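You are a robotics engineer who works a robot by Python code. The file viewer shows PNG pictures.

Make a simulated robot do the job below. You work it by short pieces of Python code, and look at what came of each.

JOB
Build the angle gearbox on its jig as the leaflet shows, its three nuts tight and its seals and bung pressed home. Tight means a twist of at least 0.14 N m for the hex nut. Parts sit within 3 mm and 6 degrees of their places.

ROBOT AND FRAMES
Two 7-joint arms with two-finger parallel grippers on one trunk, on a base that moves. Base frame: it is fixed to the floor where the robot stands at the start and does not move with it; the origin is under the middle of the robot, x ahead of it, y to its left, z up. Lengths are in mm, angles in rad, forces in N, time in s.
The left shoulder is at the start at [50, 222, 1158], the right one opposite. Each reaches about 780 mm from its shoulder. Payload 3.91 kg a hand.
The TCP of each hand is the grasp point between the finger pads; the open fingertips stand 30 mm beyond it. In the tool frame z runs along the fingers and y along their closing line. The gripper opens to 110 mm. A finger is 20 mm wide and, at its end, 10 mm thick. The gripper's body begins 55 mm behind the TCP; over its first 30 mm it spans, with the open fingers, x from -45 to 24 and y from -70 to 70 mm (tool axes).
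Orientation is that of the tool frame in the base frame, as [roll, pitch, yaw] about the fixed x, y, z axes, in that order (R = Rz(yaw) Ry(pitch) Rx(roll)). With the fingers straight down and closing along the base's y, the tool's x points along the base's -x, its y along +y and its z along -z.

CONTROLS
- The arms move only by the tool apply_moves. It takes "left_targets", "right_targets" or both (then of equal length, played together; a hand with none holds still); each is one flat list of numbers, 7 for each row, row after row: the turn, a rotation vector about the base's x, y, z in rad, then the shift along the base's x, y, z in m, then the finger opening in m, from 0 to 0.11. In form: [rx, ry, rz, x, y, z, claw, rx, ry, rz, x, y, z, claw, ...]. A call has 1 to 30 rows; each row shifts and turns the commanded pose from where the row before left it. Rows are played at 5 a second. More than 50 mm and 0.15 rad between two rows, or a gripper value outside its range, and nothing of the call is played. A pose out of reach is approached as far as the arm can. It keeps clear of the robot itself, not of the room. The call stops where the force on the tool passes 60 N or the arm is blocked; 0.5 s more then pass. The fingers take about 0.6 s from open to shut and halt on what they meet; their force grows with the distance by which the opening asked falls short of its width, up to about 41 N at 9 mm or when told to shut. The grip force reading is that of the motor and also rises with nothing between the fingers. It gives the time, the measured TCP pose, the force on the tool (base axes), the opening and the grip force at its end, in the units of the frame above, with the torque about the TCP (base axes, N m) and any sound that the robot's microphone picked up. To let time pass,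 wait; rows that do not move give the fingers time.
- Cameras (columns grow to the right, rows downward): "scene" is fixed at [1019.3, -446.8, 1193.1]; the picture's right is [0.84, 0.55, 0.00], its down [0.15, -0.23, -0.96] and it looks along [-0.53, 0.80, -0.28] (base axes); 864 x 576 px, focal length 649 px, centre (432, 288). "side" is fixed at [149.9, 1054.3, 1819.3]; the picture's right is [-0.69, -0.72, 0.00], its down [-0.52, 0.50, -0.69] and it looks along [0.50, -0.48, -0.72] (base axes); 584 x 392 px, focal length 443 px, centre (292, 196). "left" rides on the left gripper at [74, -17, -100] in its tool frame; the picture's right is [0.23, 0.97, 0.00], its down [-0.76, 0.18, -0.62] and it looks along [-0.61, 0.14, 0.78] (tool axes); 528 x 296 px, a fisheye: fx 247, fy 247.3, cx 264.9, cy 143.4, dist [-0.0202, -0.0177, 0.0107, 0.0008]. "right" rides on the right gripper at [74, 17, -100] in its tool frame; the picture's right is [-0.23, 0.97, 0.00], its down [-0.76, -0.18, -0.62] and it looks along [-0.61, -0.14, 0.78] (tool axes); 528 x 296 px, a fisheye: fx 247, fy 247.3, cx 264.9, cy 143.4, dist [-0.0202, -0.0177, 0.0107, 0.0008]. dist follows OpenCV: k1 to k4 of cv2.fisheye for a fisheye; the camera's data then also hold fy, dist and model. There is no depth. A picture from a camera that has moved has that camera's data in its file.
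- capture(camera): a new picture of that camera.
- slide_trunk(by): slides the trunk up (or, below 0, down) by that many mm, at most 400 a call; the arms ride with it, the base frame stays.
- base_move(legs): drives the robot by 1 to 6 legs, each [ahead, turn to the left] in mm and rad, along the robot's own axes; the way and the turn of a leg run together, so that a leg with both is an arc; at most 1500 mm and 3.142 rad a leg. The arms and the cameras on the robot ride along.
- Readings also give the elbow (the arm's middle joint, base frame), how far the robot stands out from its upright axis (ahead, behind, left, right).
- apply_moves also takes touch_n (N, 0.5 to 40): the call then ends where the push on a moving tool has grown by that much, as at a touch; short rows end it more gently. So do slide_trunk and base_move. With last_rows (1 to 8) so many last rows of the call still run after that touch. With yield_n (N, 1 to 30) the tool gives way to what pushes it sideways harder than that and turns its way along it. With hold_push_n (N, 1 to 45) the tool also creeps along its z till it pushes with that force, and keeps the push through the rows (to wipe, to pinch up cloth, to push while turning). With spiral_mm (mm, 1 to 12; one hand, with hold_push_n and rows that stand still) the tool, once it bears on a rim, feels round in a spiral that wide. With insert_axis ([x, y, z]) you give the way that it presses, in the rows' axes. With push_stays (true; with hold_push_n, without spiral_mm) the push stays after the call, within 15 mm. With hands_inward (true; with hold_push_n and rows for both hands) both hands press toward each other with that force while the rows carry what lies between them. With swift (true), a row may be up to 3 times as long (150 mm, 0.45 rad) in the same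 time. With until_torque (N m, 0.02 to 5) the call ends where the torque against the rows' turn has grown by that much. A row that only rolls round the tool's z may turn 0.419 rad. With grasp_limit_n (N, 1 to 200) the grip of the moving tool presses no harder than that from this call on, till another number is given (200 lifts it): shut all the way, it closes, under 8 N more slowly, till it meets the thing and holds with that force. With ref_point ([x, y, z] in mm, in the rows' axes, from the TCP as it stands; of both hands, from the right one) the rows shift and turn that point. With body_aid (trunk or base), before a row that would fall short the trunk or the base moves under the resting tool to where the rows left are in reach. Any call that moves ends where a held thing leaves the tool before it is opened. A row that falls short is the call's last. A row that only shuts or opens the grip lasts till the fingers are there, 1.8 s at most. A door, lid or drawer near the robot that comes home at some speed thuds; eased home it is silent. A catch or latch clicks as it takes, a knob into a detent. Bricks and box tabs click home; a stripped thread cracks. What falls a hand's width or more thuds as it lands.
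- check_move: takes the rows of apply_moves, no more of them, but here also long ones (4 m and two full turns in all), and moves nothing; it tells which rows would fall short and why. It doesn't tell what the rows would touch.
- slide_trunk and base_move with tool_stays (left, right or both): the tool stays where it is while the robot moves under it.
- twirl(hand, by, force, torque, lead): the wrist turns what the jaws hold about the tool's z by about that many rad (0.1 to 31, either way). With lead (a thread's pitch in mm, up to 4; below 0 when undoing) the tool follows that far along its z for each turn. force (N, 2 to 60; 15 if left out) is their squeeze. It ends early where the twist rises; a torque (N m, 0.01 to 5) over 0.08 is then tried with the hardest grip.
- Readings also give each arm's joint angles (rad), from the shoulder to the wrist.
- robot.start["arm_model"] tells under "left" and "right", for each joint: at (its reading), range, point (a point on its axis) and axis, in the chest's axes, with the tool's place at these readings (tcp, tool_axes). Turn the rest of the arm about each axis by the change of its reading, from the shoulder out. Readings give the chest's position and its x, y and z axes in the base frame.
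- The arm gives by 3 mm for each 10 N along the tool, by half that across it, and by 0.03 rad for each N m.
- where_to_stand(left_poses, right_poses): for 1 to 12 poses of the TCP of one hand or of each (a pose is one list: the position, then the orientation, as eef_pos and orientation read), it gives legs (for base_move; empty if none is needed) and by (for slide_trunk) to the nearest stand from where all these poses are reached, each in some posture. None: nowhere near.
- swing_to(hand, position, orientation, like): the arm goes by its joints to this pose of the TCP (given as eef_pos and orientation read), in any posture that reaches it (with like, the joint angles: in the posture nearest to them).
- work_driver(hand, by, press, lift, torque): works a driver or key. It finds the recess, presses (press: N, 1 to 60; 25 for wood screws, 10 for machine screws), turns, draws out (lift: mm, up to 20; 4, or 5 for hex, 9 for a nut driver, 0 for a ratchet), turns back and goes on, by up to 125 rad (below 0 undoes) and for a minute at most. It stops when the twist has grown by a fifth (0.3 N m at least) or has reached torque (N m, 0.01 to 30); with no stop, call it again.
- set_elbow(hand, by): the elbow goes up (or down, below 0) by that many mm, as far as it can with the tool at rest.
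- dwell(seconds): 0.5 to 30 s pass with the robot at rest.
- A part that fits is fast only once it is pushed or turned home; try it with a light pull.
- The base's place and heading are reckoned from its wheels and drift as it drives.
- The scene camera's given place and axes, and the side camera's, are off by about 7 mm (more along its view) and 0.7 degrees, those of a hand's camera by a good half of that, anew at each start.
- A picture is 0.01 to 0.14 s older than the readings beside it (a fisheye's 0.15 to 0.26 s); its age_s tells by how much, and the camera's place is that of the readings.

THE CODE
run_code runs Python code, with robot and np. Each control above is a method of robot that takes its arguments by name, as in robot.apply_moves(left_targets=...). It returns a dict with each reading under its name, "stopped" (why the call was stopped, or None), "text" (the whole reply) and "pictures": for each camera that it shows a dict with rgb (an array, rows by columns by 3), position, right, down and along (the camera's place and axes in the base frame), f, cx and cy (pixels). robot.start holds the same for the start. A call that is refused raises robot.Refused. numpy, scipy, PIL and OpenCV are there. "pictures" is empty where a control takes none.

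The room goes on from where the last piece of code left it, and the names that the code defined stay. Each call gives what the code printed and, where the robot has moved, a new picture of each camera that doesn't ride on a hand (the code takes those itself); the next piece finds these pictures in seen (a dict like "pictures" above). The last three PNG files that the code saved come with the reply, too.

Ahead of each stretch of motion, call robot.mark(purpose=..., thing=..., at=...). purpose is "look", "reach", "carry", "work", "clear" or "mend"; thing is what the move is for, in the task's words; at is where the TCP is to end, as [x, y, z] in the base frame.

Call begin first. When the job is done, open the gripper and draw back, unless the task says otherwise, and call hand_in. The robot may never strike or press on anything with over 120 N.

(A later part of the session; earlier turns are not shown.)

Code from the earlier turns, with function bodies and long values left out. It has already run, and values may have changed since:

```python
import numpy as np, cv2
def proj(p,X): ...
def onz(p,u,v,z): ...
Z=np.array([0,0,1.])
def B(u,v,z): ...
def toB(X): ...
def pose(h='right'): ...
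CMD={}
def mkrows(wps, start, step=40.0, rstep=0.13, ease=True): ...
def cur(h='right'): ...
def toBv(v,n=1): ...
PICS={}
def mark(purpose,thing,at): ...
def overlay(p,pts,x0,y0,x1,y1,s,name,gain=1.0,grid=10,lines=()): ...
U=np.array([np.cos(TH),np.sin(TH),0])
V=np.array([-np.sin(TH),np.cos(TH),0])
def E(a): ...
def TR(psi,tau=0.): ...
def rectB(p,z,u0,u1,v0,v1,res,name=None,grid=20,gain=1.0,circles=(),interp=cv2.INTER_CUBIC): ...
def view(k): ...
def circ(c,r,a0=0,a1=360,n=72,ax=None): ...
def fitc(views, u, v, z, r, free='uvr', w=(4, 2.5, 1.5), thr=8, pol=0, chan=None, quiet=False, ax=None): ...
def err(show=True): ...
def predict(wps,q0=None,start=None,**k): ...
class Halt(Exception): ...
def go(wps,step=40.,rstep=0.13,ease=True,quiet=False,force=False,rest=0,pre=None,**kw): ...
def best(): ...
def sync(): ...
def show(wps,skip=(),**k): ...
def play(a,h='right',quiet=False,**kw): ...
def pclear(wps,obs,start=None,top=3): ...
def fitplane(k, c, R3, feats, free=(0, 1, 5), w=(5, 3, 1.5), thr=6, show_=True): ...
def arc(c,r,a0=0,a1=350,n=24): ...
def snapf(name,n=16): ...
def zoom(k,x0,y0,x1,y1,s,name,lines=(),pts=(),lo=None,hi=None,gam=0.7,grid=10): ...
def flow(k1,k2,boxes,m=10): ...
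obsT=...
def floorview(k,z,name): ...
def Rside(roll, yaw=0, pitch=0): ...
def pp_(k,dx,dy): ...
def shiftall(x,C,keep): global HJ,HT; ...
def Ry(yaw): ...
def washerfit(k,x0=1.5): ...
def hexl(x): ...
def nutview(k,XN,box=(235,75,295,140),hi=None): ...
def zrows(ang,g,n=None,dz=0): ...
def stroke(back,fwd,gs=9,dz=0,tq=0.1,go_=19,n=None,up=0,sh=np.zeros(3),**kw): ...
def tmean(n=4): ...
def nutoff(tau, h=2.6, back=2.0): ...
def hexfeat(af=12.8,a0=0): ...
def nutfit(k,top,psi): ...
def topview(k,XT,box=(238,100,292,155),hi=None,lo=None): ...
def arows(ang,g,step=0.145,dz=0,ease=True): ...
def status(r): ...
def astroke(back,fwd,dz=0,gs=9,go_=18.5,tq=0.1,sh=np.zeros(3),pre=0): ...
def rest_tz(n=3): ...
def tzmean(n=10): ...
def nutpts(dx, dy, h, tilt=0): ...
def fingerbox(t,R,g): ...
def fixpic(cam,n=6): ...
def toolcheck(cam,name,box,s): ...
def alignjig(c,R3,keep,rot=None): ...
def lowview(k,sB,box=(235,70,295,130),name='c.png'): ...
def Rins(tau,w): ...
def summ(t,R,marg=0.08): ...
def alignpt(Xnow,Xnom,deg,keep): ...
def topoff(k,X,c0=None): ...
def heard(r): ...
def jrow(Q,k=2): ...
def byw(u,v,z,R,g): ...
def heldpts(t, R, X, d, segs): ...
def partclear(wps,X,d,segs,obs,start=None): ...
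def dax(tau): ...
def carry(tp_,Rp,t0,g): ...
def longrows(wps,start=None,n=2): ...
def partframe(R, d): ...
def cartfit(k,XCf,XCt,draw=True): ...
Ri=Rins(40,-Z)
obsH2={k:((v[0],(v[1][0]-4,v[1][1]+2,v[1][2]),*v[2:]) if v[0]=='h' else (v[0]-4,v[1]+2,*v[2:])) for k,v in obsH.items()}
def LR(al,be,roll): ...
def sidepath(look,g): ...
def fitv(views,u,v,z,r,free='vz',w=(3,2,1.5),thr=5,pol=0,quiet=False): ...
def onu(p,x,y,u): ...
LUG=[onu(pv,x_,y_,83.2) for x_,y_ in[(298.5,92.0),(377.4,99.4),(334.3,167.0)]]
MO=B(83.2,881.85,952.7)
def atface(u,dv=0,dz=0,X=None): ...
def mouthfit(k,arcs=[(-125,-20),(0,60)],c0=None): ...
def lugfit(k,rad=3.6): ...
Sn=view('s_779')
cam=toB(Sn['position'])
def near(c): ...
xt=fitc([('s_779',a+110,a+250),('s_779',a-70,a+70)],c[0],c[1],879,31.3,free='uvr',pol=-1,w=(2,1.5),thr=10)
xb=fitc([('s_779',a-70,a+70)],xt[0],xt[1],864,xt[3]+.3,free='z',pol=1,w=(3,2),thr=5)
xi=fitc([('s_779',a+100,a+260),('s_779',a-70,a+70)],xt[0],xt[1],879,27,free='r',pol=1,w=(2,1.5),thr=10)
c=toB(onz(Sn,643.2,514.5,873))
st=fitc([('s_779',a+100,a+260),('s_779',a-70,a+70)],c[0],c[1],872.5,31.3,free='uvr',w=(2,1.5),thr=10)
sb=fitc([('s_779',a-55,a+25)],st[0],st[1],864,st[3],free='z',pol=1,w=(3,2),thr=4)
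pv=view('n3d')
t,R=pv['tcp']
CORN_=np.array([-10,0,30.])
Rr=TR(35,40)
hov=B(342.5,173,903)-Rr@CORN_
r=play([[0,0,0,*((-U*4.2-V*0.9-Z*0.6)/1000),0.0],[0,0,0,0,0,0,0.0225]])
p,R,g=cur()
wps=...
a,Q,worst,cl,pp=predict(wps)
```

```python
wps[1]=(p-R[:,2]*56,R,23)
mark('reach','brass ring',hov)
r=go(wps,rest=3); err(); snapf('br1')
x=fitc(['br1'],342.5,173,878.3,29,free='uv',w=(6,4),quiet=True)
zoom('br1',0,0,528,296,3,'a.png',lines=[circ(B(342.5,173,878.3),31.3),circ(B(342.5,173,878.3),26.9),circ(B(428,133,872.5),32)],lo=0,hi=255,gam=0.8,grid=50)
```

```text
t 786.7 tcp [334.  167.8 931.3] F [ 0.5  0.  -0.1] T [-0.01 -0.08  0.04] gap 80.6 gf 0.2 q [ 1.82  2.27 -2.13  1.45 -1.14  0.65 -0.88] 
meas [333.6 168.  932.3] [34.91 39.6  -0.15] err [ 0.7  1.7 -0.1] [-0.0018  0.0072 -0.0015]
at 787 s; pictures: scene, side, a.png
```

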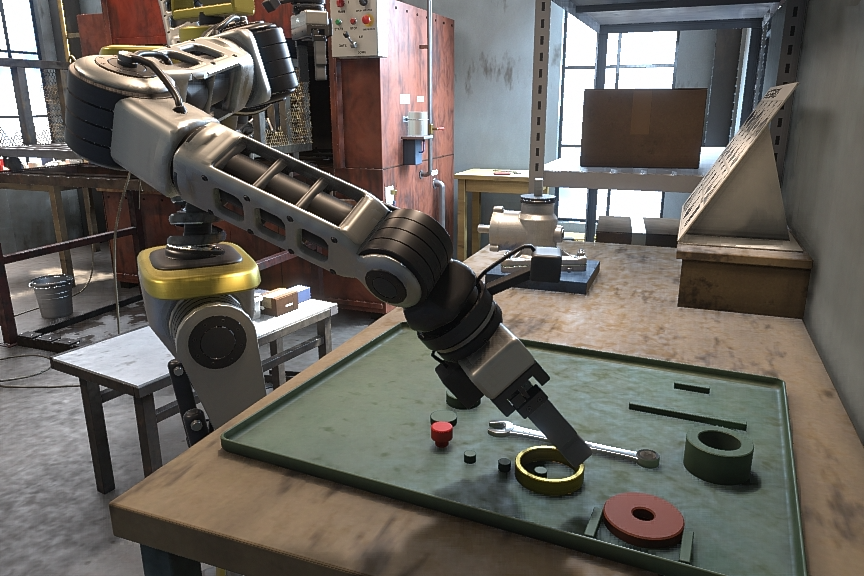

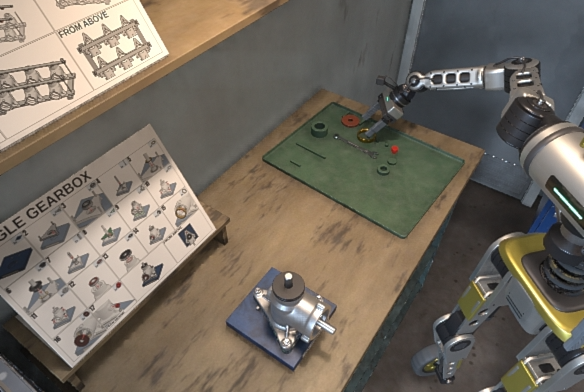

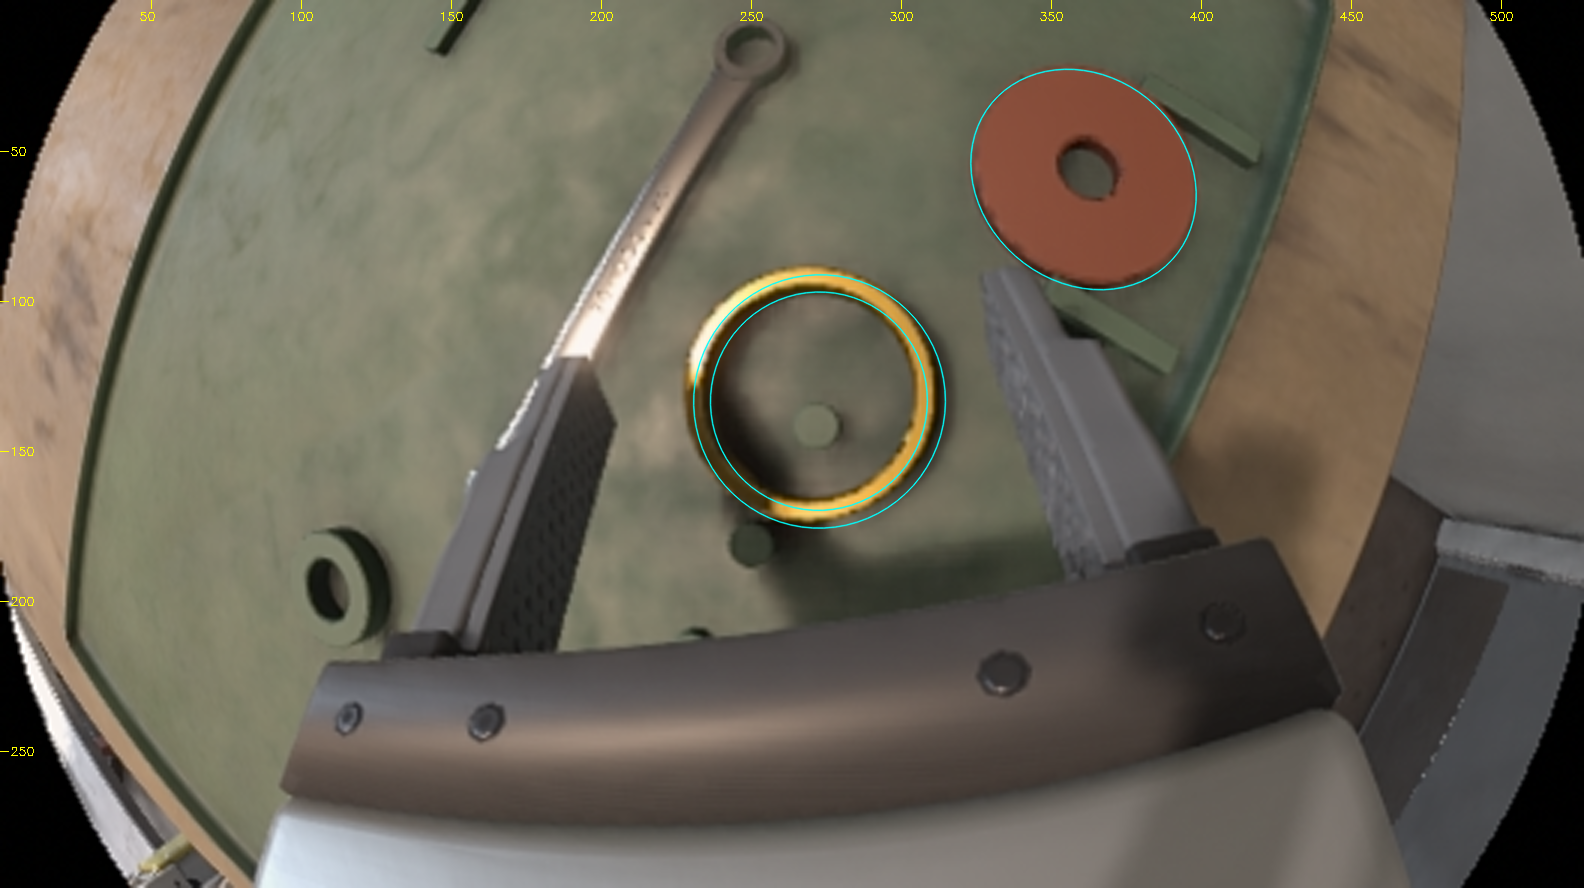

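```python
def ringfit(k,c0,F=None,free=(0,1,2),arcs=[(0,350)],draw=False):
    F=Ry(0) if F is None else F
    return fitplane(k,c0,F,[arc((0,0),r_,a,b,int((b-a)/8)+2) for r_ in(31.1,26.95) for a,b in arcs],free=free,w=(2.2,1.5),thr=12)
c0=onz(view('br1'),269.9,131.0,878.3); c,_,L=ringfit('br1',c0); print(toB(c)); c,_,L=ringfit('br1',c0,free=(0,1)); RGc=c; print(toB(c))
xs=fitc(['br1'],428.5,133,872.5,32,free='uvr',chan=(1,-1,0),pol=-1); RS=B(xs[0],xs[1],872.5)
sync(); tg=np.r_[RGc[:2],873.3]-E(35)*0.5-Rr@CORN_
mark('reach','brass ring',tg)
r=go([(tg+Z*9,Rr,76),(tg,Rr,73)],step=11,rest=3); err(); snapf('br2'); t,R=view('br2')['tcp']
c,_,L=ringfit('br2',RGc,arcs=[(-40,110),(140,290)]); co=t+R@CORN_; print('ring',toB(c),'corner',toB(co),toB(pose()[0]+pose()[1]@CORN_),'along',((c-co)@E(35)).round(2),'across',((c-co)@R[:,1]).round(2),'depth',(c-co)[2].round(2))
zoom('br2',190,60,350,200,6,'a.png',lines=L,lo=0,hi=255)
t,R=best(); overlay(fixpic('S0'),[],505,425,605,505,12,'b.png',grid=10,lines=fingerbox(t,R,73.5)+[circ(B(343.7,170.7,879),31)])
```

```text
plane br1 [ 0.06  1.22 -0.11] [0. 0. 0.] 89 0.37 0.81
[343.2 176.  878.2]
plane br1 [0.05 1.22 0.  ] [0. 0. 0.] 89 0.36 0.82
[343.2 176.  878.3]
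{'u': 429.23, 'v': 132.89, 'z': 872.5, 'r': 31.85} n 72 med 0.16 inl 0.96
t 788.0 tcp [332.2 168.2 903.8] F [-0.2  0.3 -0.2] T [ 0.03 -0.01 -0.03] gap 73.3 gf 0.1 q [ 1.92  2.28 -2.24  1.4  -1.12  0.61 -0.96] 
meas [332.3 168.8 905.6] [35.16 40.41  0.08] err [-1.  -0.2  2.9] [ 0.003  -0.0067  0.0028]
plane br2 [-1.5  -0.01  0.65] [0. 0. 0.] 78 0.29 0.82
ring [341.7 176.  879. ] corner [342.  175.6 876.2] [341.9 174.9 874.5] along 0.02 across -0.49 depth 2.72
at 788 s; pictures: scene, side, a.png, b.png
```

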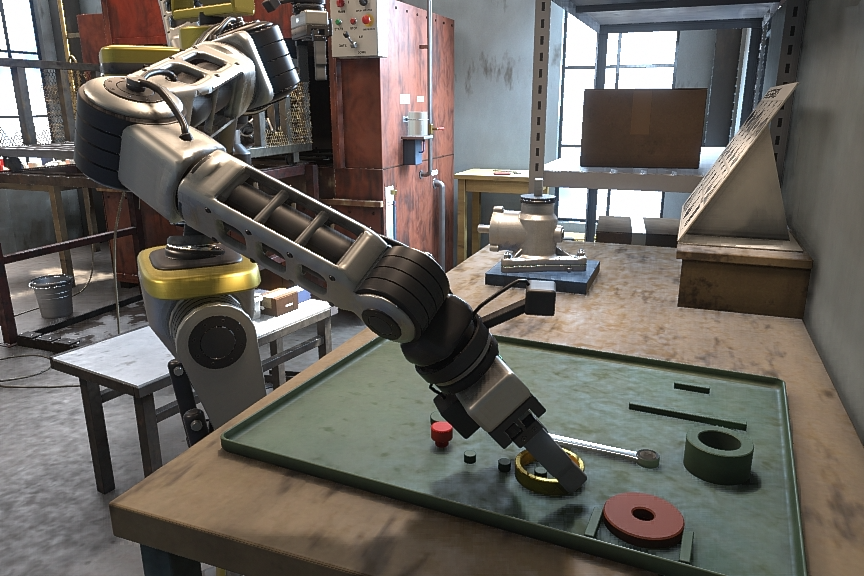

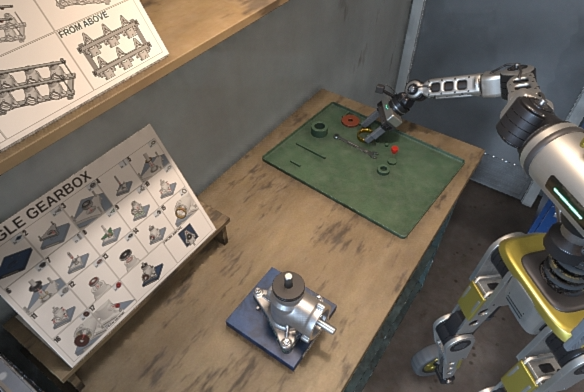

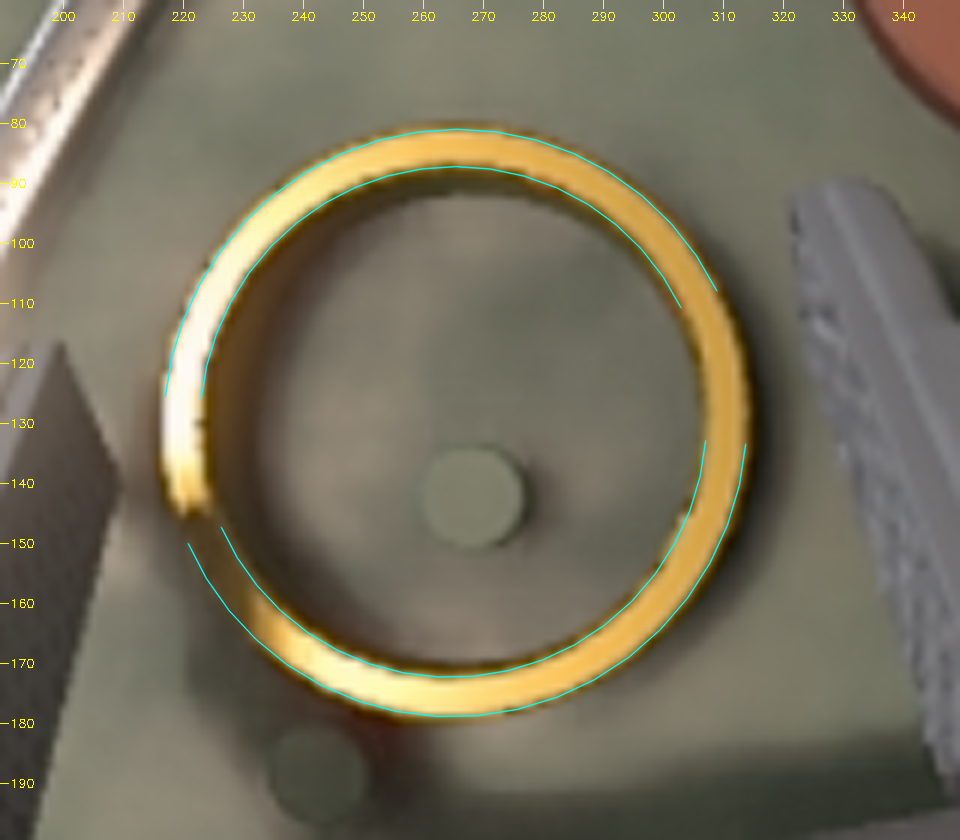

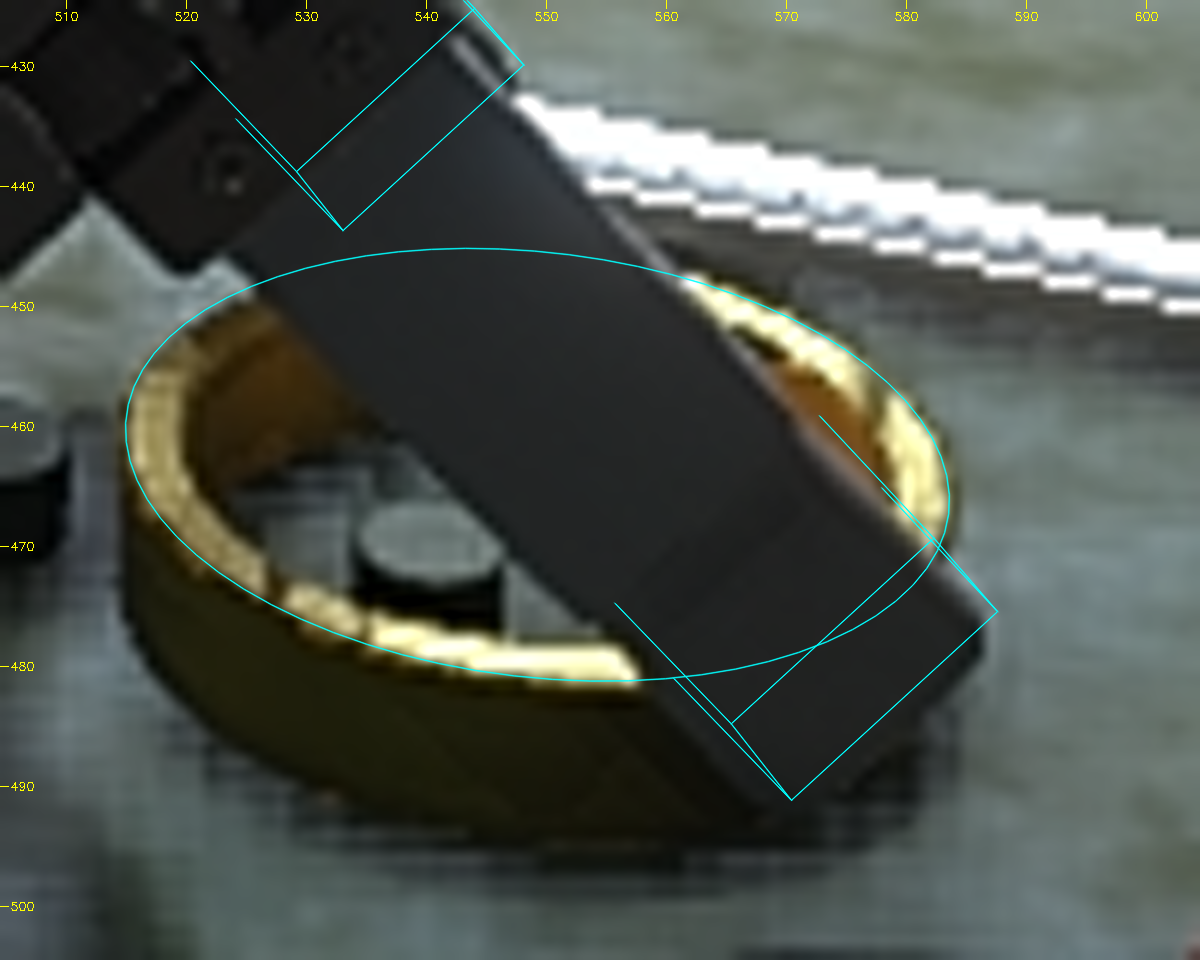

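```python
r=play([[0,0,0,*((-Z*2.2-E(35)*0.3-R[:,1]*0.4)/1000),0.068],[0,0,0,0,0,0,0.055]]); err(); snapf('br3'); t,R=view('br3')['tcp']
c,_,L=ringfit('br3',c,arcs=[(-20,95),(160,270)]); co=t+R@CORN_; print('ring',toB(c),'corner',toB(co),toB(pose()[0]+pose()[1]@CORN_),'along',((c-co)@E(35)).round(2),'across',((c-co)@R[:,1]).round(2),'depth',(c-co)[2].round(2))
XR=R.T@(c-t); print(XR.round(2)); zoom('br3',190,60,350,200,6,'a.png',lines=L,lo=0,hi=255)
```

```text
t 789.2 tcp [332.7 168.7 903.6] F [-0.6 -0.5  5.1] T [ 0.07 -0.    0.05] gap 61.2 gf 24.5 q [ 1.92  2.28 -2.24  1.39 -1.12  0.61 -0.96] 
meas [331.9 168.6 902.7] [35.06 40.51  0.03] err [-0.9 -0.6  2.2] [ 0.0047 -0.0076  0.001 ]
plane br3 [ 0.5  -0.14 -1.78] [0. 0. 0.] 62 0.35 0.71
ring [342.2 175.8 877.2] corner [341.7 175.4 873.4] [342.4 175.5 874.3] along 0.69 across -0.05 depth 3.78
[-7.02 -0.05 27.57]
at 789 s; pictures: scene, side, a.png
```

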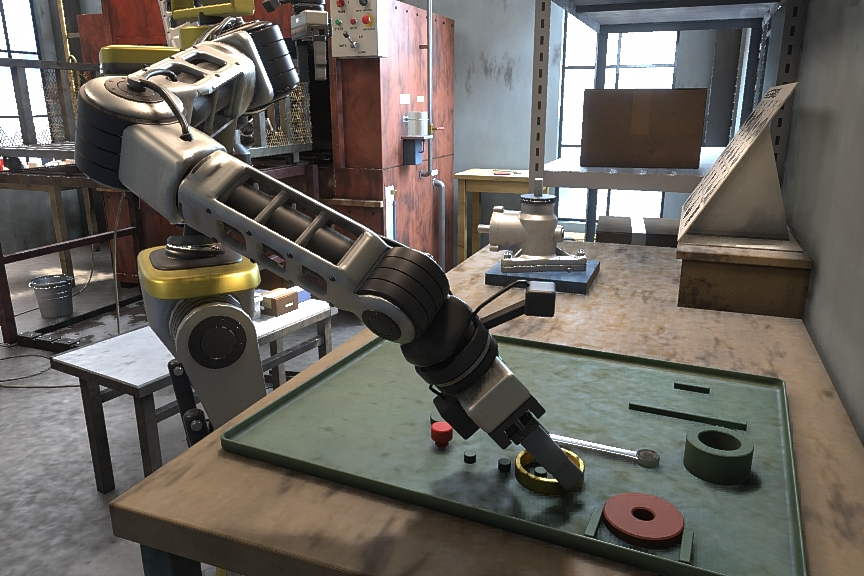

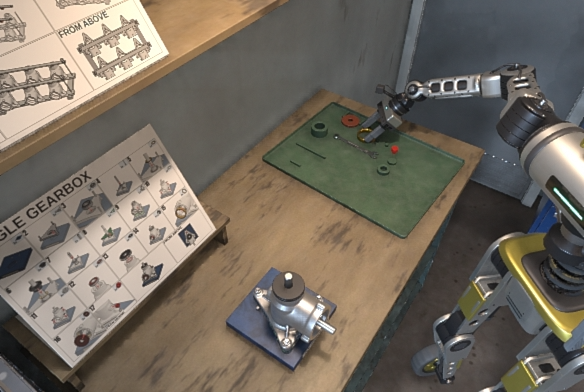

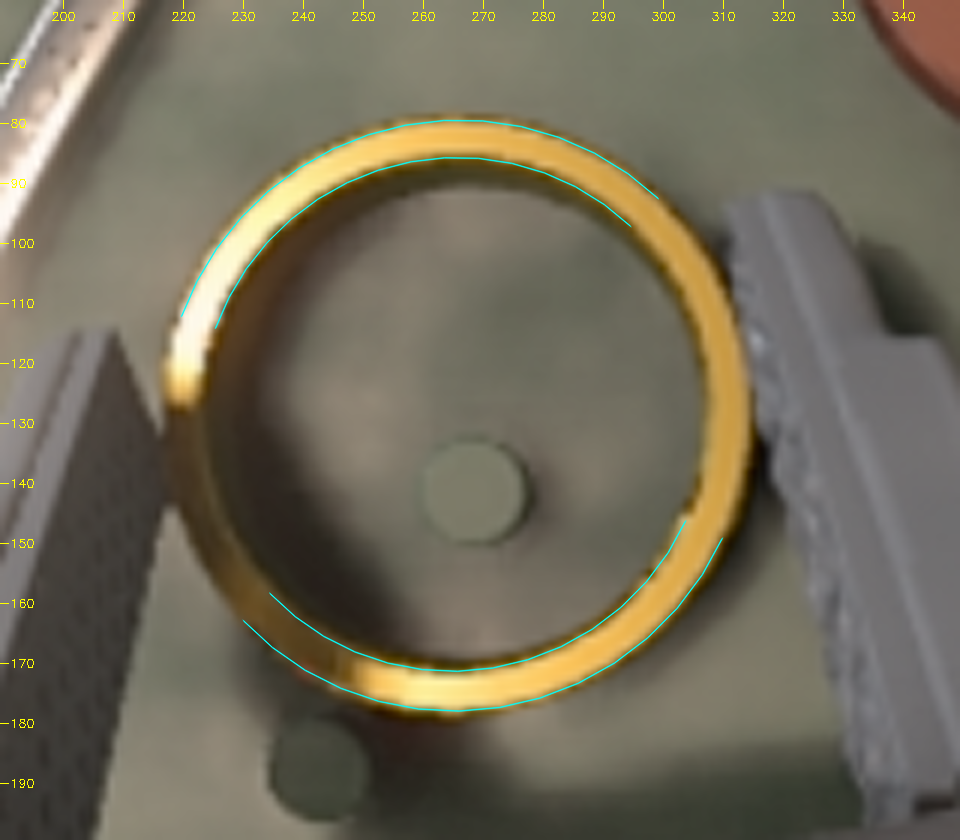

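```python
r=play([[0,0,0,*((Z*0.4+E(35)*0.3)/1000),0.0655],[0,0,0,0,0,0,0.0655],[0,0,0,0,0,0,0.054]]); err(); snapf('br4'); t,R=view('br4')['tcp']
c,_,L=ringfit('br4',t+R@XR,arcs=[(-20,95),(160,270)]); co=t+R@CORN_; print('ring',toB(c),'corner',toB(co),toB(pose()[0]+pose()[1]@CORN_),'along',((c-co)@E(35)).round(2),'across',((c-co)@R[:,1]).round(2),'depth',(c-co)[2].round(2))
XR=R.T@(c-t); print(XR.round(2)); zoom('br4',190,60,350,200,6,'a.png',lines=L,lo=0,hi=255)
```

```text
t 791.5 tcp [332.6 167.9 902.8] F [ 0.5 -2.9  4. ] T [0.05 0.06 0.03] gap 61.0 gf 32.7 q [ 1.92  2.28 -2.24  1.39 -1.11  0.61 -0.96] 
meas [332.7 167.6 903.2] [34.86 40.47  0.03] err [-0.4 -1.8  2.3] [ 0.0043 -0.0071 -0.0024]
plane br4 [0.25 0.14 0.19] [0. 0. 0.] 60 0.33 0.87
ring [343.2 175.  877.8] corner [342.4 174.4 873.9] [342.3 174.7 873.5] along 0.97 across -0.02 depth 3.97
[-6.68 -0.02 27.61]
at 792 s; pictures: scene, side, a.png
```

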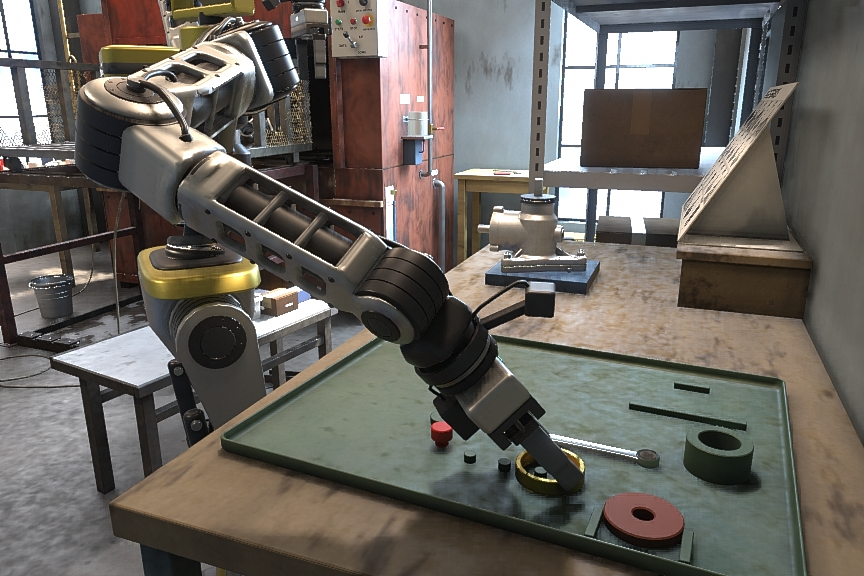

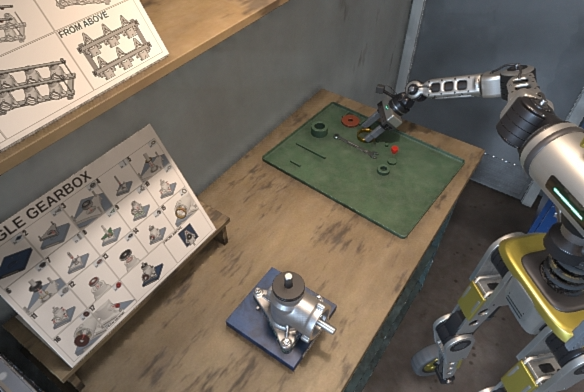

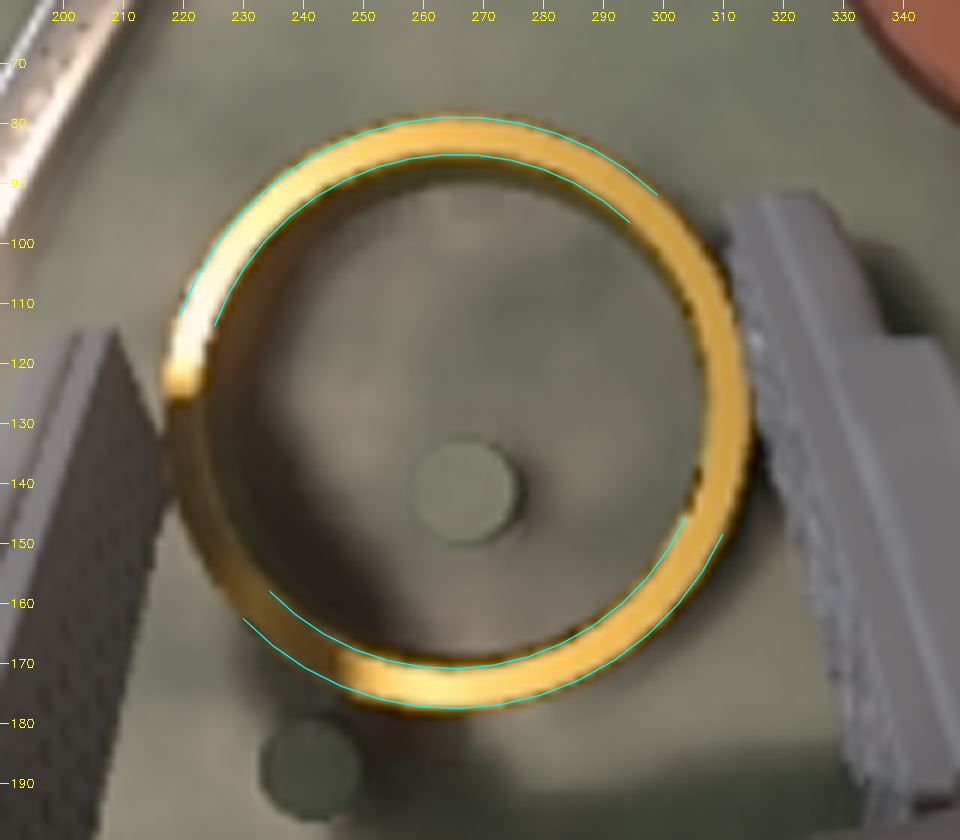

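```python
look=MO+U*(20-83.2)-V*45+Z*8-Ri@XR
mark('carry','brass ring',look)
p,R,g=cur(); r=go([(p+Z*26,R,54)],step=8,rest=2); snapf('br5'); t,R=view('br5')['tcp']
def ringhand(k,arcs=[(-60,60),(120,240)],draw=True,free=(0,1,2)):
    t,R=view(k)['tcp']; F=partframe(R,dax(40)); c,F2,L=ringfit(k,t+R@XR,F,free=free,arcs=arcs)
    X=R.T@(c-t); print('ring in tool',X.round(2),'shift (x side,y,toward cam)',(F.T@(c-t-R@XR)).round(2))
    if draw: zoom(k,190,60,350,200,6,'a.png',lines=L,lo=0,hi=255)
    return X
X=ringhand('br5'); cw=t+R@X
overlay(fixpic('S0'),[],505,400,605,500,10,'b.png',grid=10,lines=[circ(cw+U*1.5-V*5,31),circ(cw+U*1.5-V*5-Z*13.5,31)])
```

```text
t 792.8 tcp [331.4 168.5 927.6] F [-0.   0.5 -0.9] T [-0.02  0.   -0.03] gap 61.0 gf 32.3 q [ 1.83  2.28 -2.15  1.45 -1.12  0.62 -0.91] 
plane br5 [ 0.05 -0.14 -0.36] [0. 0. 0.] 67 0.34 0.79
ring in tool [-6.95 -0.16 27.85] shift (x side,y,toward cam) [ 0.05 -0.14 -0.36]
at 793 s; pictures: scene, side, a.png, b.png
```

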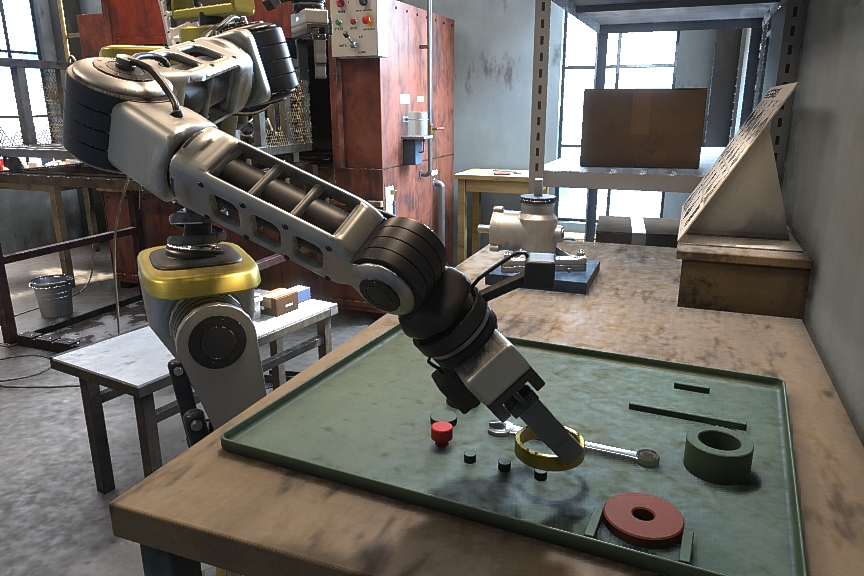

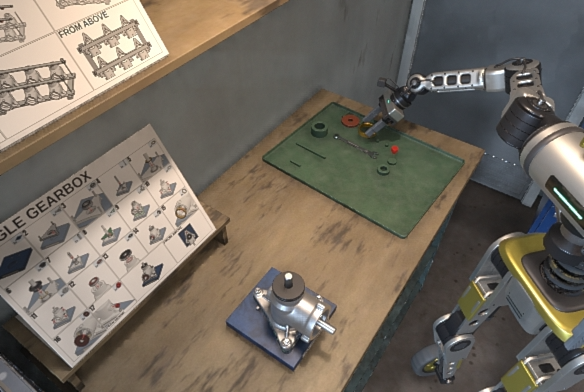

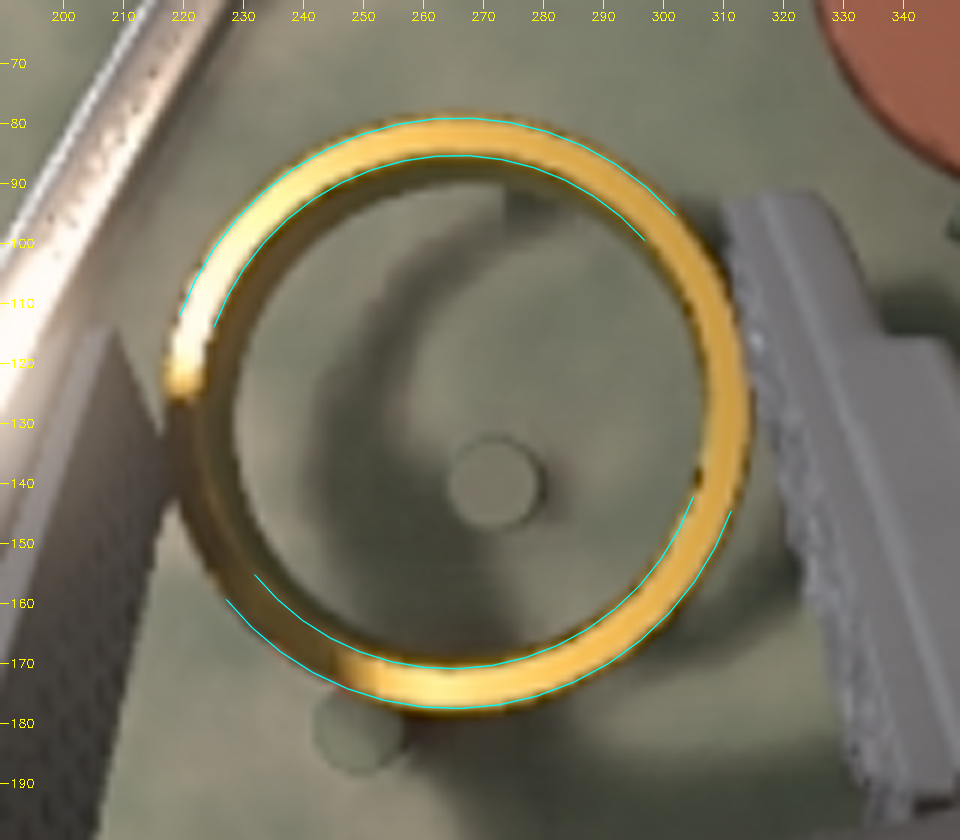

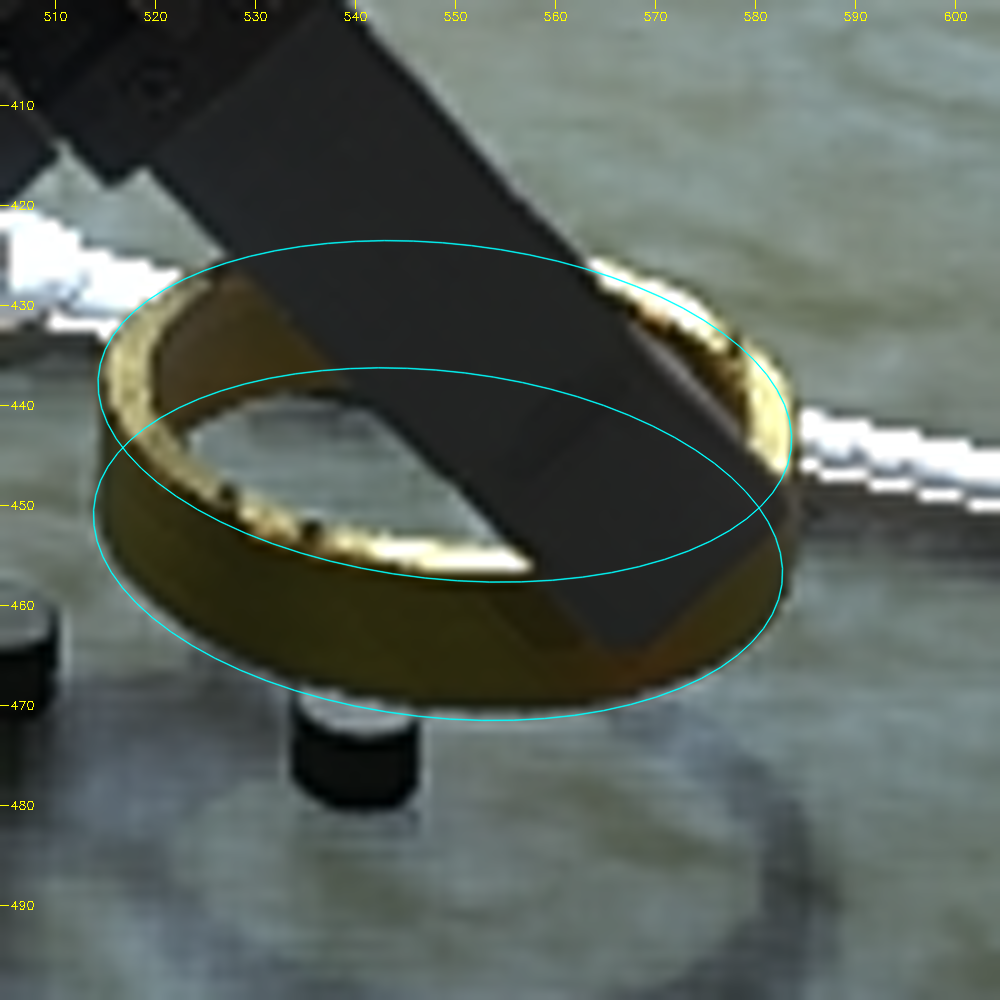

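```python
XR=np.array([-6.9,-0.1,27.75]); MO=B(83.2,882.4,952.7); LUG=[l+V*0.55 for l in LUG]
RSEG=[(0,14,31.3)]
wps=[byw(262,330,1125,LR(33,35,20),54),byw(125,640,1160,LR(20,20,100),54),byw(-85,750,1122,LR(10,37,157),54),(atface(20,-45,6,XR),Ri,54),(atface(24,-12,1,XR),Ri,54),(atface(40,0,0,XR),Ri,54),(atface(62.5,0,0,XR),Ri,54)]
print([toB(w[0]).round().tolist() for w in wps]); show(wps); partclear(wps[:5],XR,dax(40),RSEG,obsH2); pclear(wps,obsH2); a,Q,worst,cl,pp=predict(wps); print(len(a))
c=robot.check_move(right_targets=longrows(wps,n=3)); print(c['text'][:300])
if 'every row' in c['text']:
    r=go(wps[:4],ease=True,quiet=True) if False else None
    mark('carry','brass ring',wps[-1][0])
    a1,pp1=mkrows(wps,cur(),40,0.13); print([round(float(np.linalg.norm(x[3:6])*1000)) for x in a1])
```

```text
[[353.0, 389.0, 969.0], [186.0, 662.0, 982.0], [28.0, 770.0, 970.0], [-6.0, 838.0, 971.0], [-2.0, 870.0, 966.0], [14.0, 882.0, 965.0], [37.0, 882.0, 965.0]]
rows 27 worst 0.2 arm clear (110, 'jboss') qend [ 1.47 -0.26 -2.03  1.06 -2.14  1.69 -0.87] margin [1.2  0.1  0.42 0.48 0.69 0.18 2.13] maxwd 527 elbow z 1200
   hand clear (12, 'jboss')
part [(11.8, 'pin', [-3.0, 865.0, 967.0]), (12.3, 'pin', [-5.0, 853.0, 970.0])]
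[(17.1, 'f+', 'boss', [37.0, 882.0, 965.0]), (17.1, 'f-', 'boss', [37.0, 882.0, 965.0]), (17.8, 'f-', 'pin', [19.0, 882.0, 965.0])]
27
every row is in reach
[25, 45, 43, 41, 38, 36, 35, 36, 37, 38, 38, 38, 37, 35, 31, 29, 30, 31, 30, 29, 27, 25, 26, 27, 34, 37, 19]
at 793 s; pictures: scene, side
```

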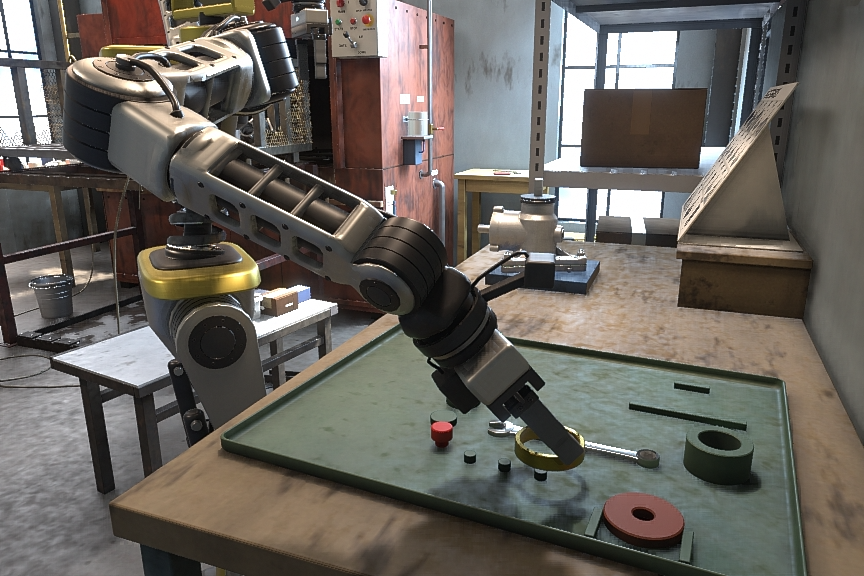

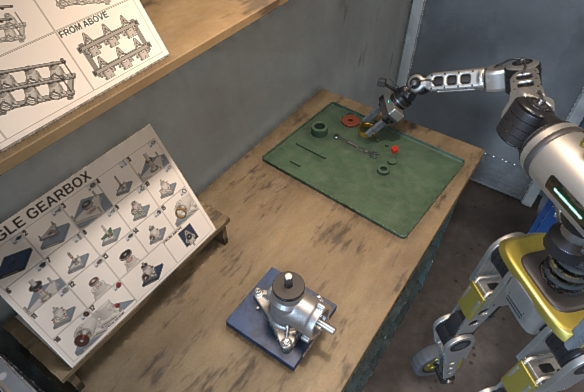

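```python
def go2(segs,rest=0,**kw):
    st=cur(); rows=[]
    for i,(w,step) in enumerate(segs):
        a,pp=mkrows(w,st,step,0.13 if step>25 else 0.08,ease=True); rows.append(a); st=pp[-1]
    a=np.vstack(rows)
    if rest: a=np.vstack([a]+[[0,0,0,0,0,0,a[-1,6]]]*rest)
    r=play(a,'right',False,**kw)
    if 'out of reach' in r['text'] or r['stopped']: CMD.pop('right',None); raise Halt('stopped: '+str(r['stopped']))
    return r
r=go2([(wps[:4],40),(wps[4:],16)],rest=3); err(); snapf('br6'); X=ringhand('br6'); o=lugfit('br6'); t,R=view('br6')['tcp']
cf=t+R@X; m=MO+o.mean(0)[1]*V+o.mean(0)[2]*Z; print('mouth minus ring',toBv(m-cf),'axis',toBv(R@dax(40),4))
overlay(fixpic('D0'),[],300,295,360,350,15,'c.png',grid=10); overlay(fixpic('S0'),[],455,195,525,265,13,'b.png',grid=10)
```

```text
t 799.9 tcp [ 35.9 880.6 963.2] F [-0.  -0.3 -0.8] T [0.   0.06 0.  ] gap 61.0 gf 32.1 q [ 1.5  -0.28 -2.09  1.07 -2.06  1.65 -0.84] 
meas [ 35.2 879.1 964.6] [179.87 -49.53  -0.01] err [-1.6 -3.4 -0.7] [-0.0001  0.0083 -0.0022]
plane br6 [-0.62  0.11 -0.69] [0. 0. 0.] 58 0.23 0.81
ring in tool [-6.87  0.01 28.67] shift (x side,y,toward cam) [-0.62  0.11 -0.69]
lugs [[-0.15, 1.47], [-1.47, 0.09], [-0.51, -0.91]]
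mouth minus ring [21.7  2.7  1.7] axis [ 1.     -0.0022 -0.0083]
at 800 s; pictures: scene, side, a.png, c.png, b.png
```

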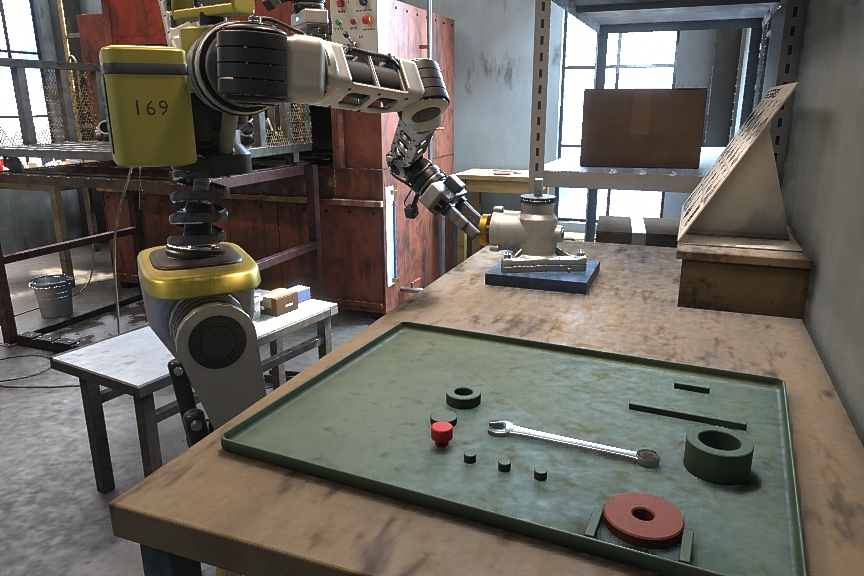

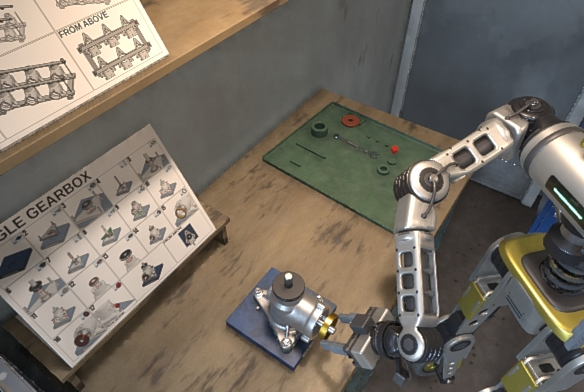

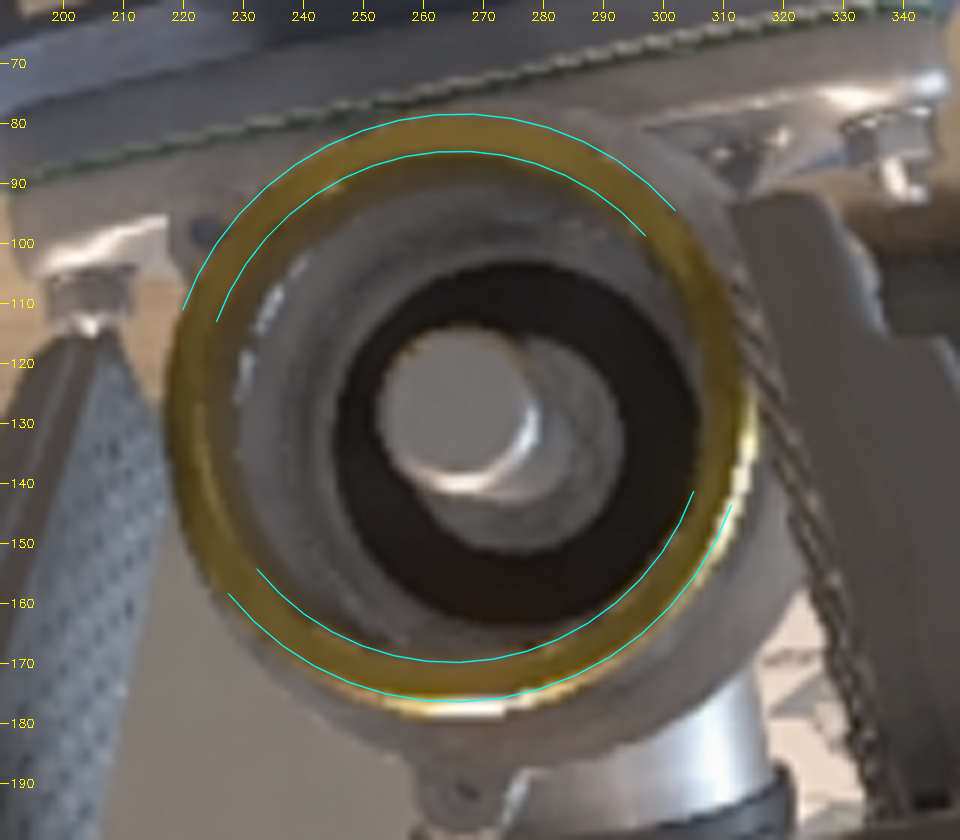

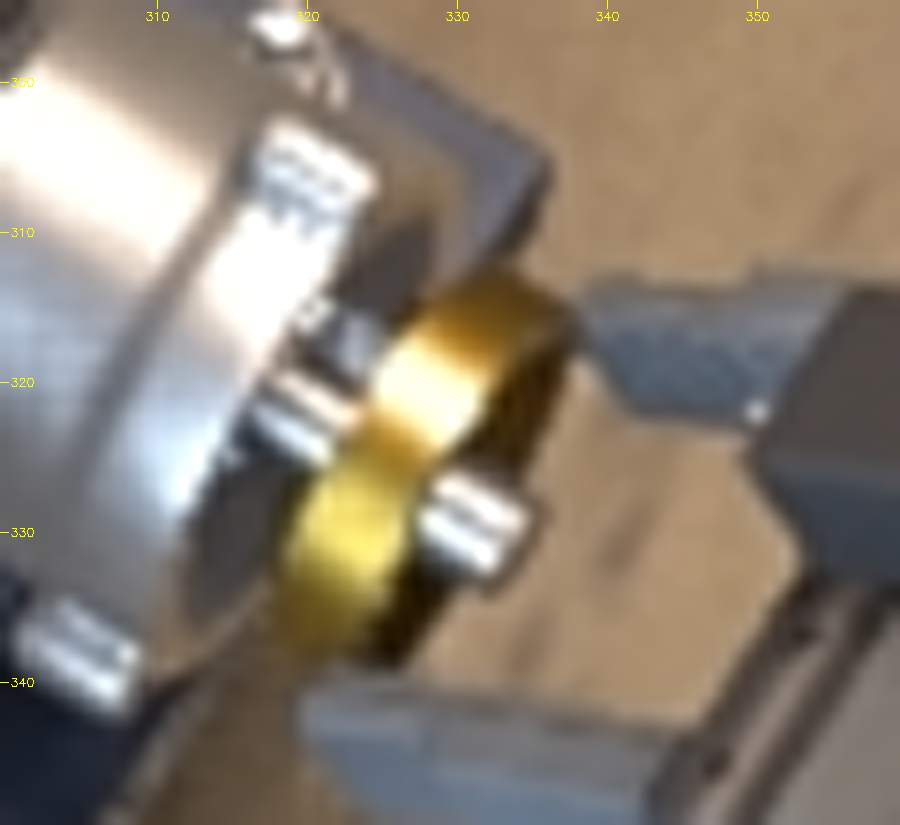

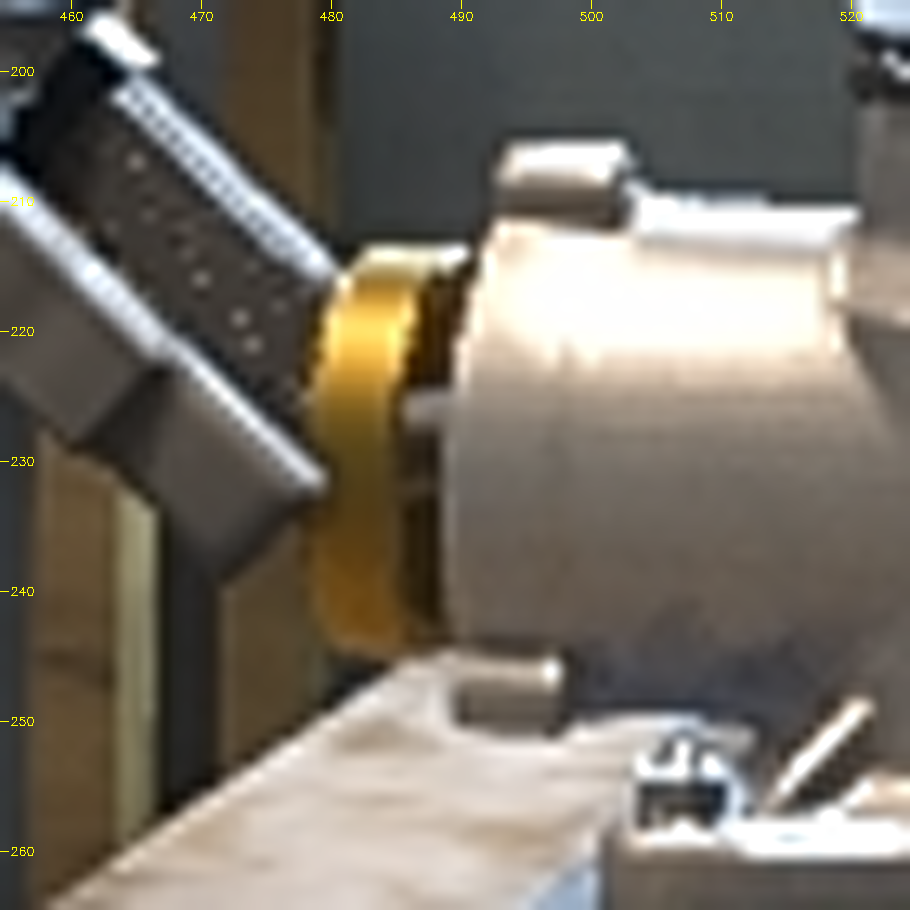

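```python
def axisfit(k,X,arcs=[(0,355)],v0=882.0,z0=952.7):
    xb=fitv([(k,a,b) for a,b in arcs],108.5,v0,z0,25.2,'vz',w=(4,2.5,1.5),pol=1,thr=6); xe=fitv([(k,-150,-30),(k,110,200)],50,xb[1],xb[2],8.4,'vz',w=(3,2,1.5),pol=-1,thr=10)
    t,R=view(k)['tcp']; cf=t+R@X; m=B(83.2,xb[1]*0.6+xe[1]*0.4,xb[2]*0.6+xe[2]*0.4); d=m-cf
    zoom(k,205,70,330,190,7,'a.png',lines=[circ(B(*xb[:3]),25.2,ax=(V,Z)),circ(B(*xe[:3]),8.4,ax=(V,Z)),circ(cf,31.2,ax=(V,Z)),circ(m,41,ax=(V,Z))],lo=0,hi=230)
    print('axis minus part',toBv(d),'part',toB(cf)); return d-U*(d@U)
d=axisfit('br6',XR,[(-130,-20),(60,200)])
p,Rc,g=cur(); r=go([(p+d*0.8+U*3,Rc,54)],step=2.2,ease=False,rest=2,quiet=True); snapf('br7'); d=axisfit('br7',XR,[(-130,-20),(60,200)])
```

```text
{'u': 108.5, 'v': 880.69, 'z': 953.1, 'r': 25.2} n 144 med 0.15 inl 1.0
{'u': 50.0, 'v': 881.99, 'z': 953.73, 'r': 8.4} n 140 med 0.33 inl 0.68
axis minus part [22.4  2.3  1.5] part [ 60.8 878.9 951.8]
{'u': 108.5, 'v': 881.61, 'z': 953.61, 'r': 25.2} n 144 med 0.14 inl 1.0
{'u': 50.0, 'v': 882.97, 'z': 954.38, 'r': 8.4} n 139 med 0.38 inl 0.68
axis minus part [19.9  0.9 -1.5] part [ 63.3 881.3 955.5]
at 801 s; pictures: scene, side, a.png
```

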